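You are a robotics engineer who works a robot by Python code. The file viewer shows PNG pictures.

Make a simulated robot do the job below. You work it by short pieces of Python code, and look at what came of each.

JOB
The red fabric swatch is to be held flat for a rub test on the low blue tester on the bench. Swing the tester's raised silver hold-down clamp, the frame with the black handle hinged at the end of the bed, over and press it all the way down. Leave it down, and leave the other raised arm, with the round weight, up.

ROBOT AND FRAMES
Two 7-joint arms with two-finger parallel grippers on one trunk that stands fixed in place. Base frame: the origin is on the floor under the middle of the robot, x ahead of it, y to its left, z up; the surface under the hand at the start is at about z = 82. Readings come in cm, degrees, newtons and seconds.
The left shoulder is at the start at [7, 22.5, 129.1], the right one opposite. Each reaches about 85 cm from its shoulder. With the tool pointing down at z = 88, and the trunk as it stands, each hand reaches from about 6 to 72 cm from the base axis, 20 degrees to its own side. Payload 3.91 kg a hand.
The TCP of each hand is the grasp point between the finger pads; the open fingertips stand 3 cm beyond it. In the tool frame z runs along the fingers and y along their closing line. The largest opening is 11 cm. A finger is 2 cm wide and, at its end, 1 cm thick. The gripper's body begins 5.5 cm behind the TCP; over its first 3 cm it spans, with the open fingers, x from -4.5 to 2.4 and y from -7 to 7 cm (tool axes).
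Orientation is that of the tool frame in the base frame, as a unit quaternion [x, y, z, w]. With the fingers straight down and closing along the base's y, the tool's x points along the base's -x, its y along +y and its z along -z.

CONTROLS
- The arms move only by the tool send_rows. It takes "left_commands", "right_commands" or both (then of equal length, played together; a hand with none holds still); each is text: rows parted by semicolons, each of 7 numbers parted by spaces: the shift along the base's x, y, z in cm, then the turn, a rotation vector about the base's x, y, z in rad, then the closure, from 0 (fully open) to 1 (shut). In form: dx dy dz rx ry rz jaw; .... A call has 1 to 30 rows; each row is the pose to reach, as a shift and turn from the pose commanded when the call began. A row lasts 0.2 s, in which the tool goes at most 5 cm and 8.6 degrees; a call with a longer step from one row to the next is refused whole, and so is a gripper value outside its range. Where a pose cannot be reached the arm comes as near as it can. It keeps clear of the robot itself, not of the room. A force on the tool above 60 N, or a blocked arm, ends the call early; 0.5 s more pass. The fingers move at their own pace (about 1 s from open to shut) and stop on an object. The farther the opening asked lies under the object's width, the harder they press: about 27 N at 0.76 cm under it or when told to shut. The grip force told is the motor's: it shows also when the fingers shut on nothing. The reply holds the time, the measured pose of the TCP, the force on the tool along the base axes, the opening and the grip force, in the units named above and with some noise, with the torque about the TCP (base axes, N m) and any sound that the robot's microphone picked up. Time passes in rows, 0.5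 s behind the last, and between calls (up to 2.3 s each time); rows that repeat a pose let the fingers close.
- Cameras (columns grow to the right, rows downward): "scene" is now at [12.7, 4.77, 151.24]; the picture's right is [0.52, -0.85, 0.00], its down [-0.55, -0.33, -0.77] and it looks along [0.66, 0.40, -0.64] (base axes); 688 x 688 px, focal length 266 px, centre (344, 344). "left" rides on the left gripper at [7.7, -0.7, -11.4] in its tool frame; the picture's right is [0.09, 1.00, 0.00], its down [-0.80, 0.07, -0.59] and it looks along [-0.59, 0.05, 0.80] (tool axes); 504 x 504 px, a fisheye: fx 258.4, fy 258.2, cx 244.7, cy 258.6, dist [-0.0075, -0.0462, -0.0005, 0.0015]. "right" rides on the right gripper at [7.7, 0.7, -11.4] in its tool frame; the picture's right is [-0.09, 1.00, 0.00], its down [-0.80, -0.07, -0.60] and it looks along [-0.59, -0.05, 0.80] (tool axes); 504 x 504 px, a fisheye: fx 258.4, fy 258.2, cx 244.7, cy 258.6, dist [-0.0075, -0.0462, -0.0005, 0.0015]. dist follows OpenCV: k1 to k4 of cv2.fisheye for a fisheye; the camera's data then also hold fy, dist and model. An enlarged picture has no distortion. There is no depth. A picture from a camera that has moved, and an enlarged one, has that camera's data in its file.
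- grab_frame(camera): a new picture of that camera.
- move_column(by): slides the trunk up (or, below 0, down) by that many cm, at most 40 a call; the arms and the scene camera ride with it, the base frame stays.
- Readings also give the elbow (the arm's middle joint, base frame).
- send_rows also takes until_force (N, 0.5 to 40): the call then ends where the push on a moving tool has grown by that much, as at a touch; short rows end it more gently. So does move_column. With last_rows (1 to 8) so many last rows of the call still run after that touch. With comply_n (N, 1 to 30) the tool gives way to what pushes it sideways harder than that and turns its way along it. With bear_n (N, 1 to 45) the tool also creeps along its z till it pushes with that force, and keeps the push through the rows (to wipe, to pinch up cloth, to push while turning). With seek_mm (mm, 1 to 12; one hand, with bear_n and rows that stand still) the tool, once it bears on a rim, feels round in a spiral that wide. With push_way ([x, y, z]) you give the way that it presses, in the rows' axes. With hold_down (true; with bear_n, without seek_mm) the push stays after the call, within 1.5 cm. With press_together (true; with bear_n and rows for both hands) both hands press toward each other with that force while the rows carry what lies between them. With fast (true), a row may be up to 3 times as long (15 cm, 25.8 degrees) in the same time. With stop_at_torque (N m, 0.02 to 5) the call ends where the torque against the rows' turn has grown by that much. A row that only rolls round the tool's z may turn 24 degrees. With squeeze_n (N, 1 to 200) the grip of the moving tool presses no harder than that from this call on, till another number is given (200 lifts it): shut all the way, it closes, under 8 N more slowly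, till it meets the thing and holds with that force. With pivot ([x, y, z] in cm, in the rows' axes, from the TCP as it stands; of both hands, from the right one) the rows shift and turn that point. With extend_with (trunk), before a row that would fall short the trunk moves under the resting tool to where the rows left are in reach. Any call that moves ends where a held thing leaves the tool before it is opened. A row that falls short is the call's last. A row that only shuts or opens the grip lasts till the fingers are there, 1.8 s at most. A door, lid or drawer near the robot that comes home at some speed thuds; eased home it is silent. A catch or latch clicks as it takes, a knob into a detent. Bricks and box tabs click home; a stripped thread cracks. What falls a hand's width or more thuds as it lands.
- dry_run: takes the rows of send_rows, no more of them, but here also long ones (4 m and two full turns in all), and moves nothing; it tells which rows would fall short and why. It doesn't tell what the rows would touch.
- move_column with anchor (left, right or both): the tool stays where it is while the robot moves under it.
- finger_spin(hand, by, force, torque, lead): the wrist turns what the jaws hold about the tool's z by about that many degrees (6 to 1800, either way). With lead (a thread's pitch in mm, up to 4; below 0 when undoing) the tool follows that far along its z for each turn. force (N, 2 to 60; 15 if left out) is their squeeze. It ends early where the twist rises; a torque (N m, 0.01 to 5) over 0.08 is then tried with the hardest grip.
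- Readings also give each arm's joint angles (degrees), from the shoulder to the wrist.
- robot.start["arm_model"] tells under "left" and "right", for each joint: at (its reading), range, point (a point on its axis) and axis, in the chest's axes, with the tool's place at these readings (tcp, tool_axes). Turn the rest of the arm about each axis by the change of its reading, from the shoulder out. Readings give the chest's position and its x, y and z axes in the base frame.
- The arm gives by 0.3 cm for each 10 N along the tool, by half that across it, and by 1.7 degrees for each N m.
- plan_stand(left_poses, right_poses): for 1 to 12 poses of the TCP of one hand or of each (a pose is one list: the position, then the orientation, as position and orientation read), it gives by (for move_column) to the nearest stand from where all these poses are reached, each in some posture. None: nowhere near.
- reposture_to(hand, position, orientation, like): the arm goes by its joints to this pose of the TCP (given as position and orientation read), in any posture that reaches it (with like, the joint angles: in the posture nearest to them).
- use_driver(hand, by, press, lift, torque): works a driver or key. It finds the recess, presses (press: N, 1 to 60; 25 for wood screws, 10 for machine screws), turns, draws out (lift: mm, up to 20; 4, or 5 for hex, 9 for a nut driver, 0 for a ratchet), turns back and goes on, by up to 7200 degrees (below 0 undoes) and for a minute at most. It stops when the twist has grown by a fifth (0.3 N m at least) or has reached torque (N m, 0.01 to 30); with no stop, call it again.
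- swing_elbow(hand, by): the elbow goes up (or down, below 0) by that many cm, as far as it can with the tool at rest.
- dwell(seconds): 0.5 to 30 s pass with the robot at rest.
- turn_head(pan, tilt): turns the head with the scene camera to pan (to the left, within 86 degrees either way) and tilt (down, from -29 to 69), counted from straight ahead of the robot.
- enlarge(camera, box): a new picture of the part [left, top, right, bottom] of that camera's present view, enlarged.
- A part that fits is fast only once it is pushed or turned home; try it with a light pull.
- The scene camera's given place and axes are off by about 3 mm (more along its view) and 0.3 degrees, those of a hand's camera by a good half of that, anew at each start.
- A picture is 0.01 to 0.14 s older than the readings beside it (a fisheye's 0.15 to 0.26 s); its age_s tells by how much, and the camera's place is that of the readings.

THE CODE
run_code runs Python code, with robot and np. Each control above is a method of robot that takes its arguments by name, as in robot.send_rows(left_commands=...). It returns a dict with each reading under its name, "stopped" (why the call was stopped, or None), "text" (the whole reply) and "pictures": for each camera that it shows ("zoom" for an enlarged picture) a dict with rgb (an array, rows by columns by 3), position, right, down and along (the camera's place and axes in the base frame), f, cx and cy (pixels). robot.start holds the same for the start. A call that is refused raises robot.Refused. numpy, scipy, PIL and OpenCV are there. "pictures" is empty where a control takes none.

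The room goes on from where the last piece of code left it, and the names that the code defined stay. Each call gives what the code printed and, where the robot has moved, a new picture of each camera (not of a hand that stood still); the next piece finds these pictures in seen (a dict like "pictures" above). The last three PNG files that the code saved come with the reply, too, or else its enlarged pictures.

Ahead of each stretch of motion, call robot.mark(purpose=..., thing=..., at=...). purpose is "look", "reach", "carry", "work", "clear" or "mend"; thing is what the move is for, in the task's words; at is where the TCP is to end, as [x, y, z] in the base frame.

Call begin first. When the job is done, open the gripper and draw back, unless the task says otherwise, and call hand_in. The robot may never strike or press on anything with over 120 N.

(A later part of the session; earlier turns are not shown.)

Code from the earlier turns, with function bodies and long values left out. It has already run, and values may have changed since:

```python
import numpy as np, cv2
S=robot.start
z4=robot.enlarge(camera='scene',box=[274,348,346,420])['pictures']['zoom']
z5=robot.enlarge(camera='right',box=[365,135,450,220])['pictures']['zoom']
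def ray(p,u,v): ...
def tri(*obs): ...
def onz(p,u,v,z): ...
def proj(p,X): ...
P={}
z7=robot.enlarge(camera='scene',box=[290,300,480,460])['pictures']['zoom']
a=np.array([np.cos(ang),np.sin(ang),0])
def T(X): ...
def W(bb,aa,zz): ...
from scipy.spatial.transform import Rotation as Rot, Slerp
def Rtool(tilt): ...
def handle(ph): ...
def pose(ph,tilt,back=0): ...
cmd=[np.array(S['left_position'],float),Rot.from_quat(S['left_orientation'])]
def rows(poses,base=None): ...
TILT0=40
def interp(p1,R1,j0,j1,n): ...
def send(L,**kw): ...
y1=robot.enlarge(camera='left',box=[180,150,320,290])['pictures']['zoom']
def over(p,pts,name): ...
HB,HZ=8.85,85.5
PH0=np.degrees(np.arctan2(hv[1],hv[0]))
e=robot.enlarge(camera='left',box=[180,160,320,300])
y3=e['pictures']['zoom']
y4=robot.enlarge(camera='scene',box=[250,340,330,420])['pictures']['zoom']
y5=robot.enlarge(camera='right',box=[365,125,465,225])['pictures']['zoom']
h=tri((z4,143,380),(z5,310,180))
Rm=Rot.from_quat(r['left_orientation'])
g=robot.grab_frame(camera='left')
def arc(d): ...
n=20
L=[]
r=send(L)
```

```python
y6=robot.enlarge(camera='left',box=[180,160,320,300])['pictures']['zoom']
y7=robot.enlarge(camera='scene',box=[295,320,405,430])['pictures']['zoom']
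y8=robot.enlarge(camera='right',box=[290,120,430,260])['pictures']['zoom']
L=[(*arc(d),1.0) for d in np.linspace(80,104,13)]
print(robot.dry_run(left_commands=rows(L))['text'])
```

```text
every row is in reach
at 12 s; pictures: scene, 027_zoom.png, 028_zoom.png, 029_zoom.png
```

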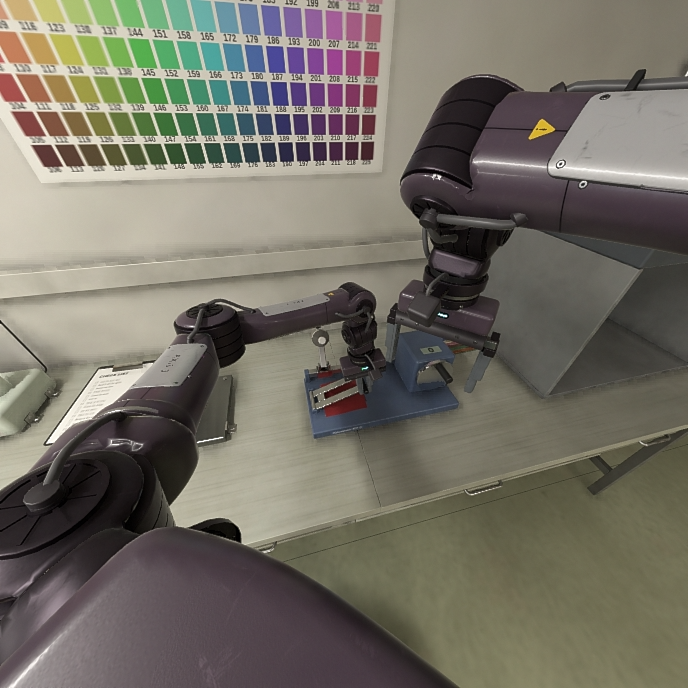

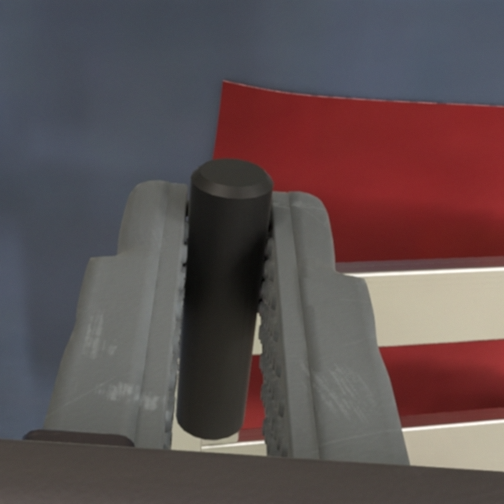

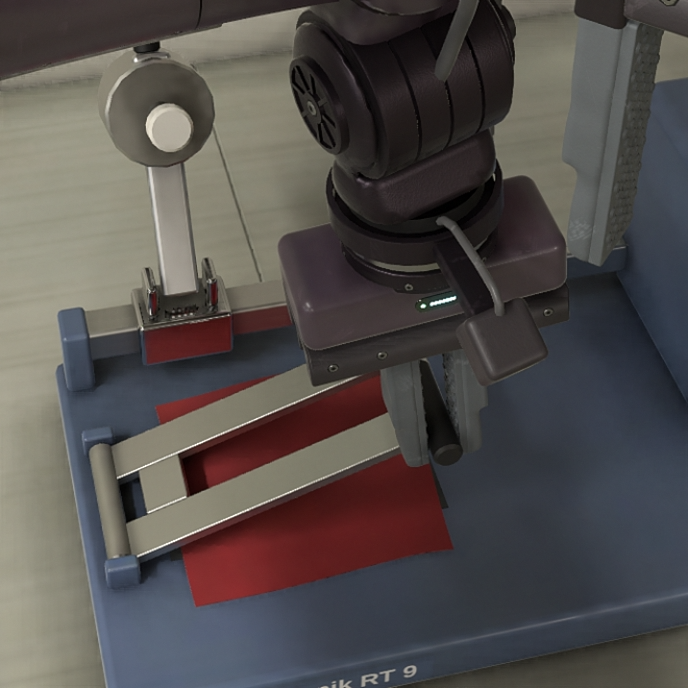

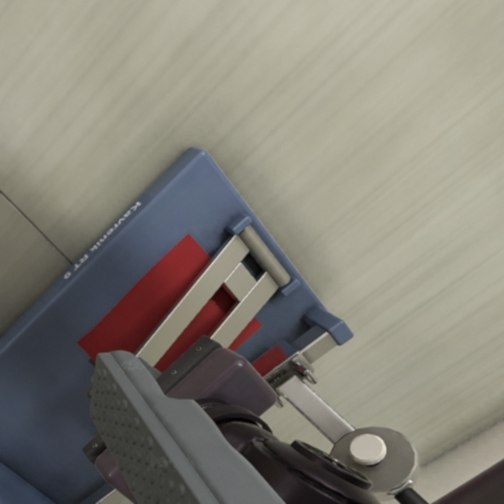

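```python
ds=list(np.linspace(78,95,12)[1:])+list(np.linspace(95,103.5,14)[1:])
L=[(*arc(d),1.0) for d in ds]
robot.mark(purpose='work',thing="hold-down clamp",at=[float(x) for x in arc(101)[0]])
r=send(L,until_force=22,squeeze_n=22)
print(T(r['left_position']))
```

```text
time_s: 17.1
left_position: [59.84, 24.08, 90.32]
left_orientation: [-0.383, 0.924, 0.008, -0.01]
left_ft_force: [-6.3, 1.0, -13.5]
left_ft_torque: [-0.06, 0.23, -0.02]
left_opening: 1.36
left_grasp_force: 27.0
left_joint angles: [76.9, 26.9, -88.7, 51.1, -80.3, -6.1, 158.6]
left_elbow: [33.79, 34.11, 122.54]
right_position: [43.82, 8.59, 125.34]
right_orientation: [0.0, 1.0, -0.001, -0.001]
right_ft_force: [-0.2, 0.8, -0.2]
right_ft_torque: [-0.01, 0.0, -0.02]
right_opening: 10.97
right_grasp_force: 0.1
right_joint angles: [135.9, -6.0, -105.3, 75.6, -83.9, 48.9, 167.9]
right_elbow: [27.96, -17.38, 150.09]
left joints allow a turn about the tool's z of: [360.0, -20.0]
trunk travel left (down, up): [-78.6, 15.4]
chest position: [0.7, 0.28, 129.06]
chest axes: [[1.0, -0.0006, -0.0048], [0.0005, 1.0, -0.002], [0.0048, 0.002, 1.0]]
head pan, tilt: [31.3, 39.5]
heard: click
stopped in row 24 (left hand): the force on the tool changed by as much as was asked; the commanded pose now lies on the row's line, as far along as the tool got
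[25.29 59.34 90.32]
at 17 s; pictures: scene, left
```

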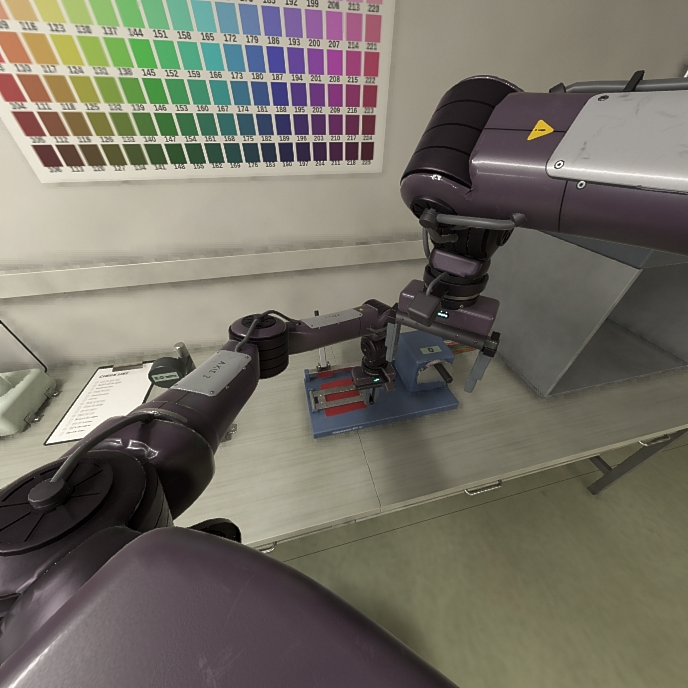

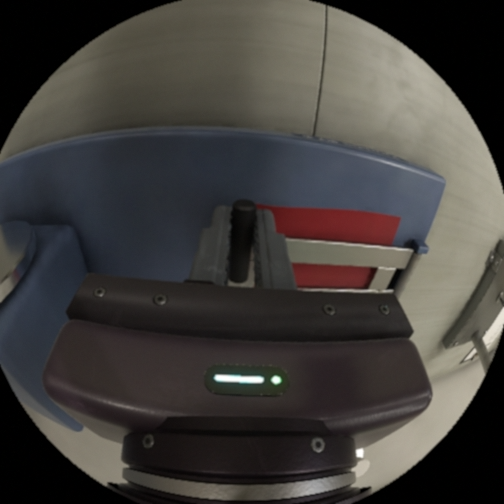

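```python
x1=robot.enlarge(camera='left',box=[250,160,450,320])['pictures']['zoom']
x2=robot.enlarge(camera='scene',box=[305,360,385,440])['pictures']['zoom']
x3=robot.enlarge(camera='right',box=[315,145,405,235])['pictures']['zoom']
```

```text
at 17 s; pictures: 034_zoom.png, 035_zoom.png, 036_zoom.png
```

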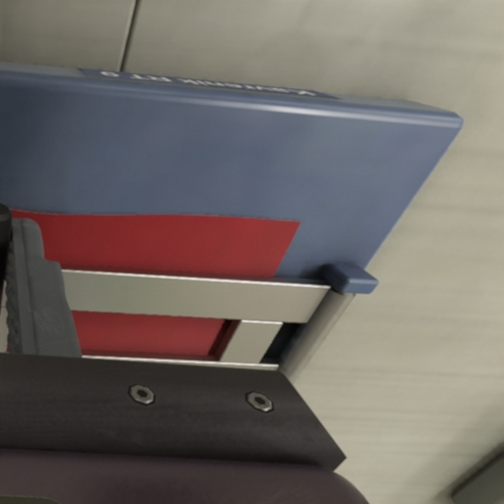

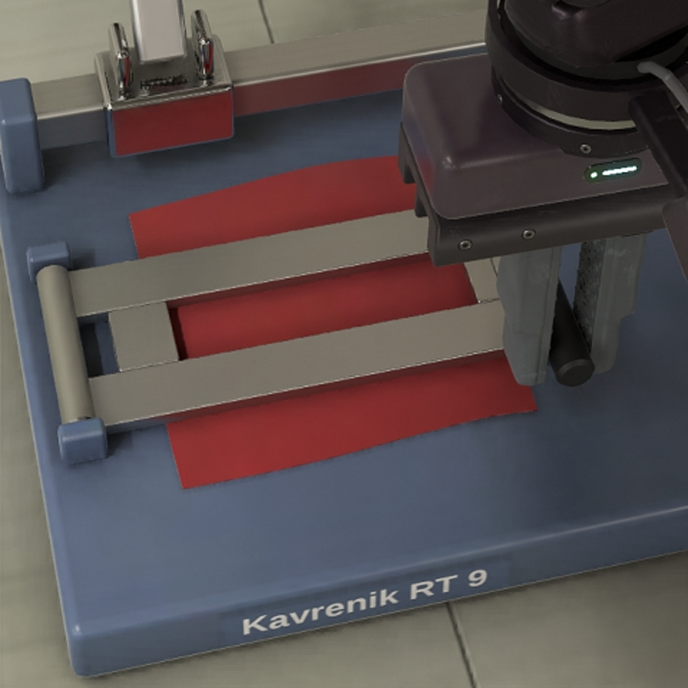

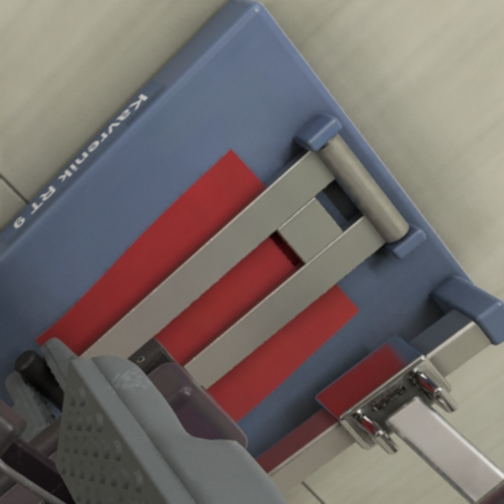

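```python
def ona(p,u,v,aa):
    o,d=ray(p,u,v);return T(o+d*(aa-o@a)/(d@a))
def slope(p,uv1,uv2,aa):
    A=ona(p,*uv1,aa);B=ona(p,*uv2,aa);return A,B,round(float(np.degrees(np.arctan2(B[2]-A[2],B[0]-A[0]))),2)
print('frame scene',slope(x2,(105,425),(503,349),61.45))
print('frame left',slope(x1,(328,286),(63,269),61.4))
print('frame right',slope(x3,(308,151),(80,355),61.45))
print('bed scene',slope(x2,(80,646),(686,508),54.3))
print('bed left',slope(x1,(455,124),(5,80),54.3))
h=tri((x2,574,372),(x3,27,362));print(T(h[0]),h[1])
hh=T(h[0]);print(np.degrees(np.arctan2(hh[2]-HZ,hh[0]-HB)))
```

```text
frame scene (array([ 9.51, 61.45, 85.47]), array([23.9 , 61.45, 85.29]), -0.7)
frame left (array([ 9.27, 61.4 , 85.44]), array([21.71, 61.4 , 85.44]), -0.0)
frame right (array([ 9.38, 61.45, 85.52]), array([23.47, 61.45, 85.59]), 0.31)
bed scene (array([ 7.41, 54.3 , 83.77]), array([28.31, 54.3 , 84.21]), 1.19)
bed left (array([ 7.67, 54.3 , 84.71]), array([25.  , 54.3 , 84.38]), -1.11)
[25.51 58.7  86.99] [0.05, 0.05]
5.122839606768362
at 17 s; pictures: none, as the robot has not moved
```

```python
robot.mark(purpose='work',thing="hold-down clamp",at=[59.8,24.1,89.5])
L=[(cmd[0]+np.array([-0.05,0.02,-0.85])*s,cmd[1],1.0) for s in (0.3,0.6,0.85,1,1,1)]
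r=send(L)
print(T(r['left_position']))
```

```text
time_s: 18.4
left_position: [59.83, 24.08, 90.27]
left_orientation: [-0.383, 0.924, 0.004, -0.005]
left_ft_force: [-9.1, 2.7, 2.5]
left_mean force: [-9.43, 2.29, 2.99]
left_ft_torque: [0.0, 0.3, -0.05]
left_opening: 1.36
left_grasp_force: 27.7
left_joint angles: [76.6, 27.0, -88.5, 51.0, -79.5, -6.3, 158.3]
left_elbow: [34.06, 34.27, 122.49]
right_position: [43.58, 8.47, 125.32]
right_orientation: [-0.001, 1.0, -0.001, -0.001]
right_ft_force: [0.1, 0.2, -0.2]
right_mean force: [-0.46, -0.2, -0.63]
right_ft_torque: [0.01, 0.01, 0.02]
right_opening: 10.97
right_grasp_force: 0.1
right_joint angles: [135.7, -6.0, -105.5, 75.4, -83.8, 48.9, 167.8]
right_elbow: [28.12, -17.47, 149.98]
left joints allow a turn about the tool's z of: [360.0, -20.0]
trunk travel left (down, up): [-78.6, 15.4]
chest position: [0.34, 0.18, 129.14]
chest axes: [[1.0, 0.0002, -0.0028], [-0.0002, 1.0, -0.0018], [0.0028, 0.0018, 1.0]]
head pan, tilt: [31.4, 39.5]
[25.28 59.33 90.27]
at 18 s; pictures: scene
```

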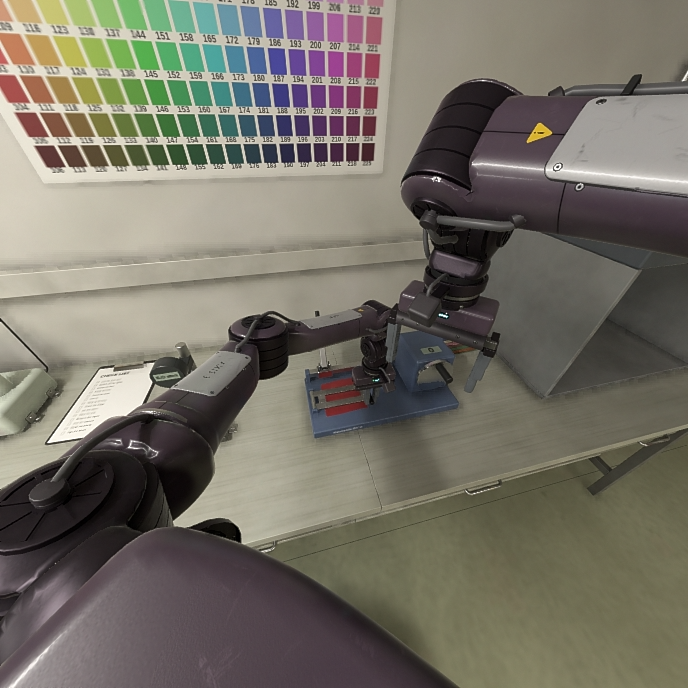

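```python
x4=robot.enlarge(camera='left',box=[250,160,450,320])['pictures']['zoom']
x5=robot.enlarge(camera='scene',box=[305,360,385,440])['pictures']['zoom']
x6=robot.enlarge(camera='left',box=[275,215,335,275])['pictures']['zoom']
from scipy.ndimage import gaussian_filter
def edge(p,uv1,uv2,fn,w=6,peak=False):
    im=gaussian_filter(fn(p['rgb'].astype(float)),1.0);us=np.arange(min(uv1[0],uv2[0]),max(uv1[0],uv2[0]),3);vs=[]
    for u in us:
        v0=int(round(uv1[1]+(uv2[1]-uv1[1])*(u-uv1[0])/(uv2[0]-uv1[0])))
        c=im[v0-w:v0+w+1,u];g=c if peak else np.abs(np.gradient(c));vs.append(v0-w+np.argmax(g))
    k=np.polyfit(us,vs,1);res=np.std(np.polyval(k,us)-vs)
    return (us[0],np.polyval(k,us[0])),(us[-1],np.polyval(k,us[-1])),res
G=lambda i:i[...,1];BR=lambda i:i[...,2]-i[...,0]
for nm,p,u1,u2,fn,aa,pk in [('frame L',x4,(325,286),(70,269),G,61.4,True),('bed L',x4,(450,112),(5,62),BR,54.3,False),('frame S',x5,(175,412),(495,351),G,61.45,False),('bed S',x5,(90,675),(680,552),BR,54.3,False)]:
    A,B,res=edge(p,u1,u2,fn,9,pk);print(nm,slope(p,A,B,aa),round(res,2))
```

```text
frame L (array([21.58, 61.4 , 85.68]), array([ 9.93, 61.4 , 85.69]), 179.95) 0.3
bed L (array([25.01, 54.3 , 80.18]), array([ 5.51, 54.3 , 81.8 ]), 175.24) 4.49
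frame S (array([11.81, 61.45, 85.39]), array([23.41, 61.45, 85.26]), -0.61) 0.29
bed S (array([ 7.46, 54.3 , 81.94]), array([28.16, 54.3 , 81.71]), -0.64) 1.3
at 18 s; pictures: 039_zoom.png, 040_zoom.png, 041_zoom.png
```

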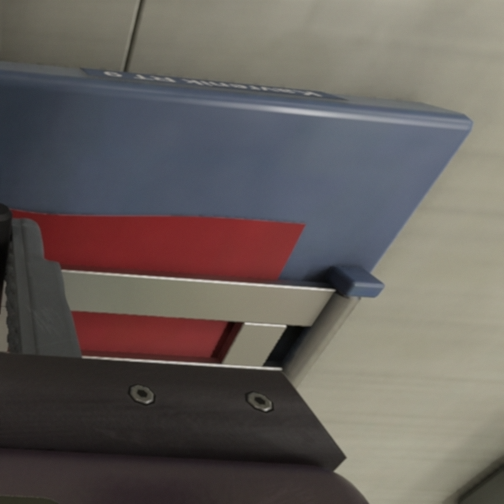

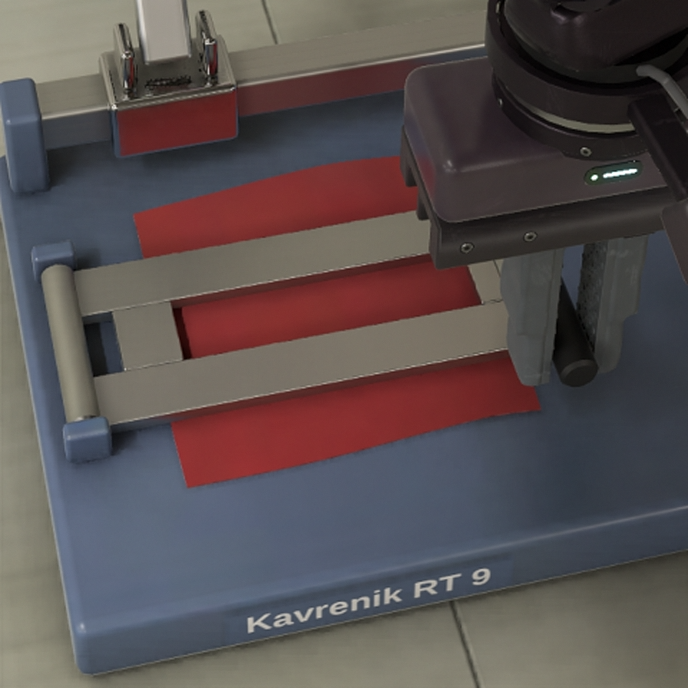

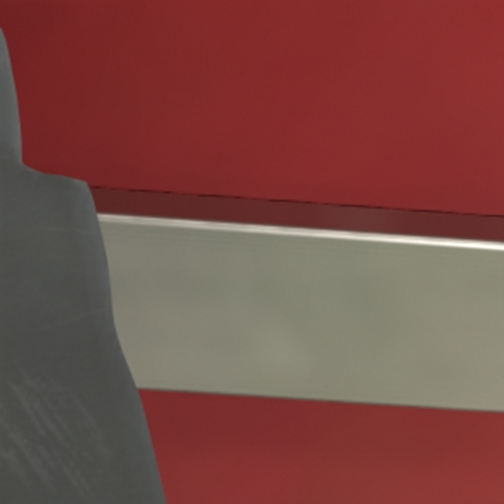

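```python
p0=cmd[0].copy();R0=cmd[1];p1=np.array([52.,30.,107.]);R1=Rtool(8)
sl=Slerp([0,1],Rot.concatenate([R0,R1]))
L=[(p0,R0,0.62)]
n=10
for i in range(1,n+1):
    t=i/n;s=t*t*(3-2*t)
    c=p0+np.array([0,0,12.])
    p=(1-s)**2*p0+2*s*(1-s)*c+s*s*p1
    L.append((p,sl(s*s),0.62*max(0,1-t*1.3)))
d=robot.dry_run(left_commands=rows(L))['text'];print(d)
if 'every row is in reach' in d:
    robot.mark(purpose='clear',thing="hold-down clamp",at=[float(x) for x in p1])
    r=send(L)
    f1=robot.enlarge(camera='scene',box=[280,300,420,440])['pictures']['zoom']
    f2=robot.enlarge(camera='right',box=[320,120,470,290])['pictures']['zoom']
    f3=robot.enlarge(camera='left',box=[130,120,340,300])['pictures']['zoom']
```

```text
every row is in reach
time_s: 22.4
left_position: [51.98, 29.82, 107.16]
left_orientation: [-0.381, 0.921, -0.07, 0.037]
left_ft_force: [0.6, 0.2, -0.7]
left_ft_torque: [-0.02, 0.0, -0.03]
left_opening: 10.97
left_grasp_force: 0.2
left_joint angles: [103.3, 58.8, -99.6, 96.4, -81.8, 7.2, 173.1]
left_elbow: [24.03, 47.2, 132.65]
right_position: [43.53, 8.56, 125.27]
right_orientation: [-0.001, 1.0, -0.001, -0.001]
right_ft_force: [0.3, -0.3, 0.6]
right_ft_torque: [-0.02, 0.01, 0.01]
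right_opening: 10.97
right_grasp_force: 0.1
right_joint angles: [135.5, -5.8, -104.9, 75.5, -84.3, 48.5, 167.7]
right_elbow: [28.47, -17.32, 149.8]
left joints allow a turn about the tool's z of: [350.0, 0.0]
trunk travel left (down, up): [-78.6, 15.4]
chest position: [0.5, 0.12, 129.0]
chest axes: [[1.0, 0.0, -0.0041], [0.0, 1.0, -0.0018], [0.0041, 0.0018, 1.0]]
head pan, tilt: [31.3, 39.5]
at 22 s; pictures: scene, left, 044_zoom.png, 045_zoom.png, 046_zoom.png
```

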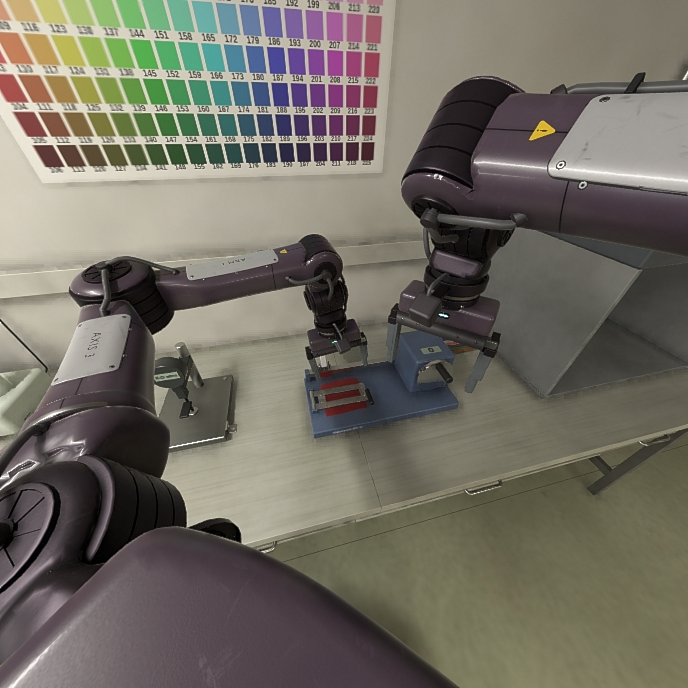

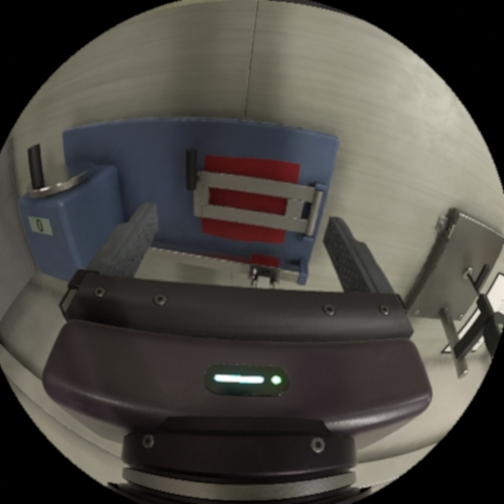

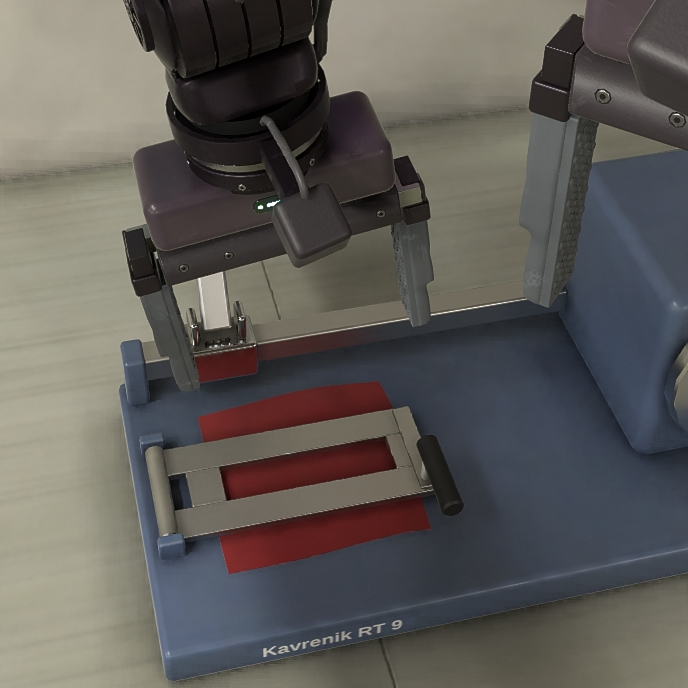

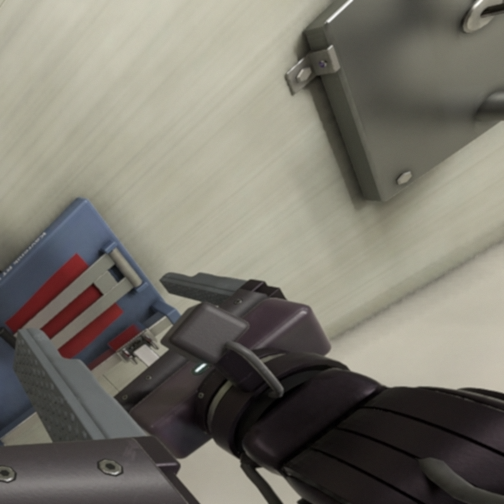

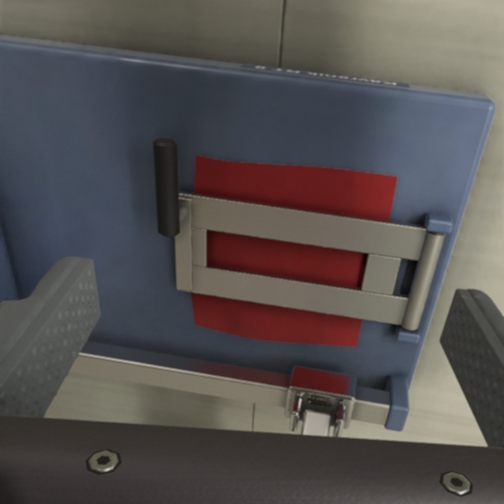

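```python
for nm,p,u1,u2,fn,aa,pk in [('frame S',f1,(225,528),(418,492),G,61.45,False),('bed S',f1,(185,679),(680,578),BR,54.3,False)]:
    A,B,res=edge(p,u1,u2,fn,6,pk);print(nm,slope(p,A,B,aa),round(res,2))
print('bed corner now',T(onz(f1,168,657,84.7)),'start',T(onz(z7,90,537,84.7)))
```

```text
frame S (array([12.03, 61.45, 85.38]), array([24.29, 61.45, 85.28]), -0.48) 0.29
bed S (array([ 8.17, 54.3 , 81.94]), array([39.29, 54.3 , 81.57]), -0.67) 0.3
bed corner now [ 7.35 54.15 84.7 ] start [ 7.45 54.22 84.7 ]
at 22 s; pictures: none, as the robot has not moved
```

Request:
hand_in()

```text
Handed in.
```

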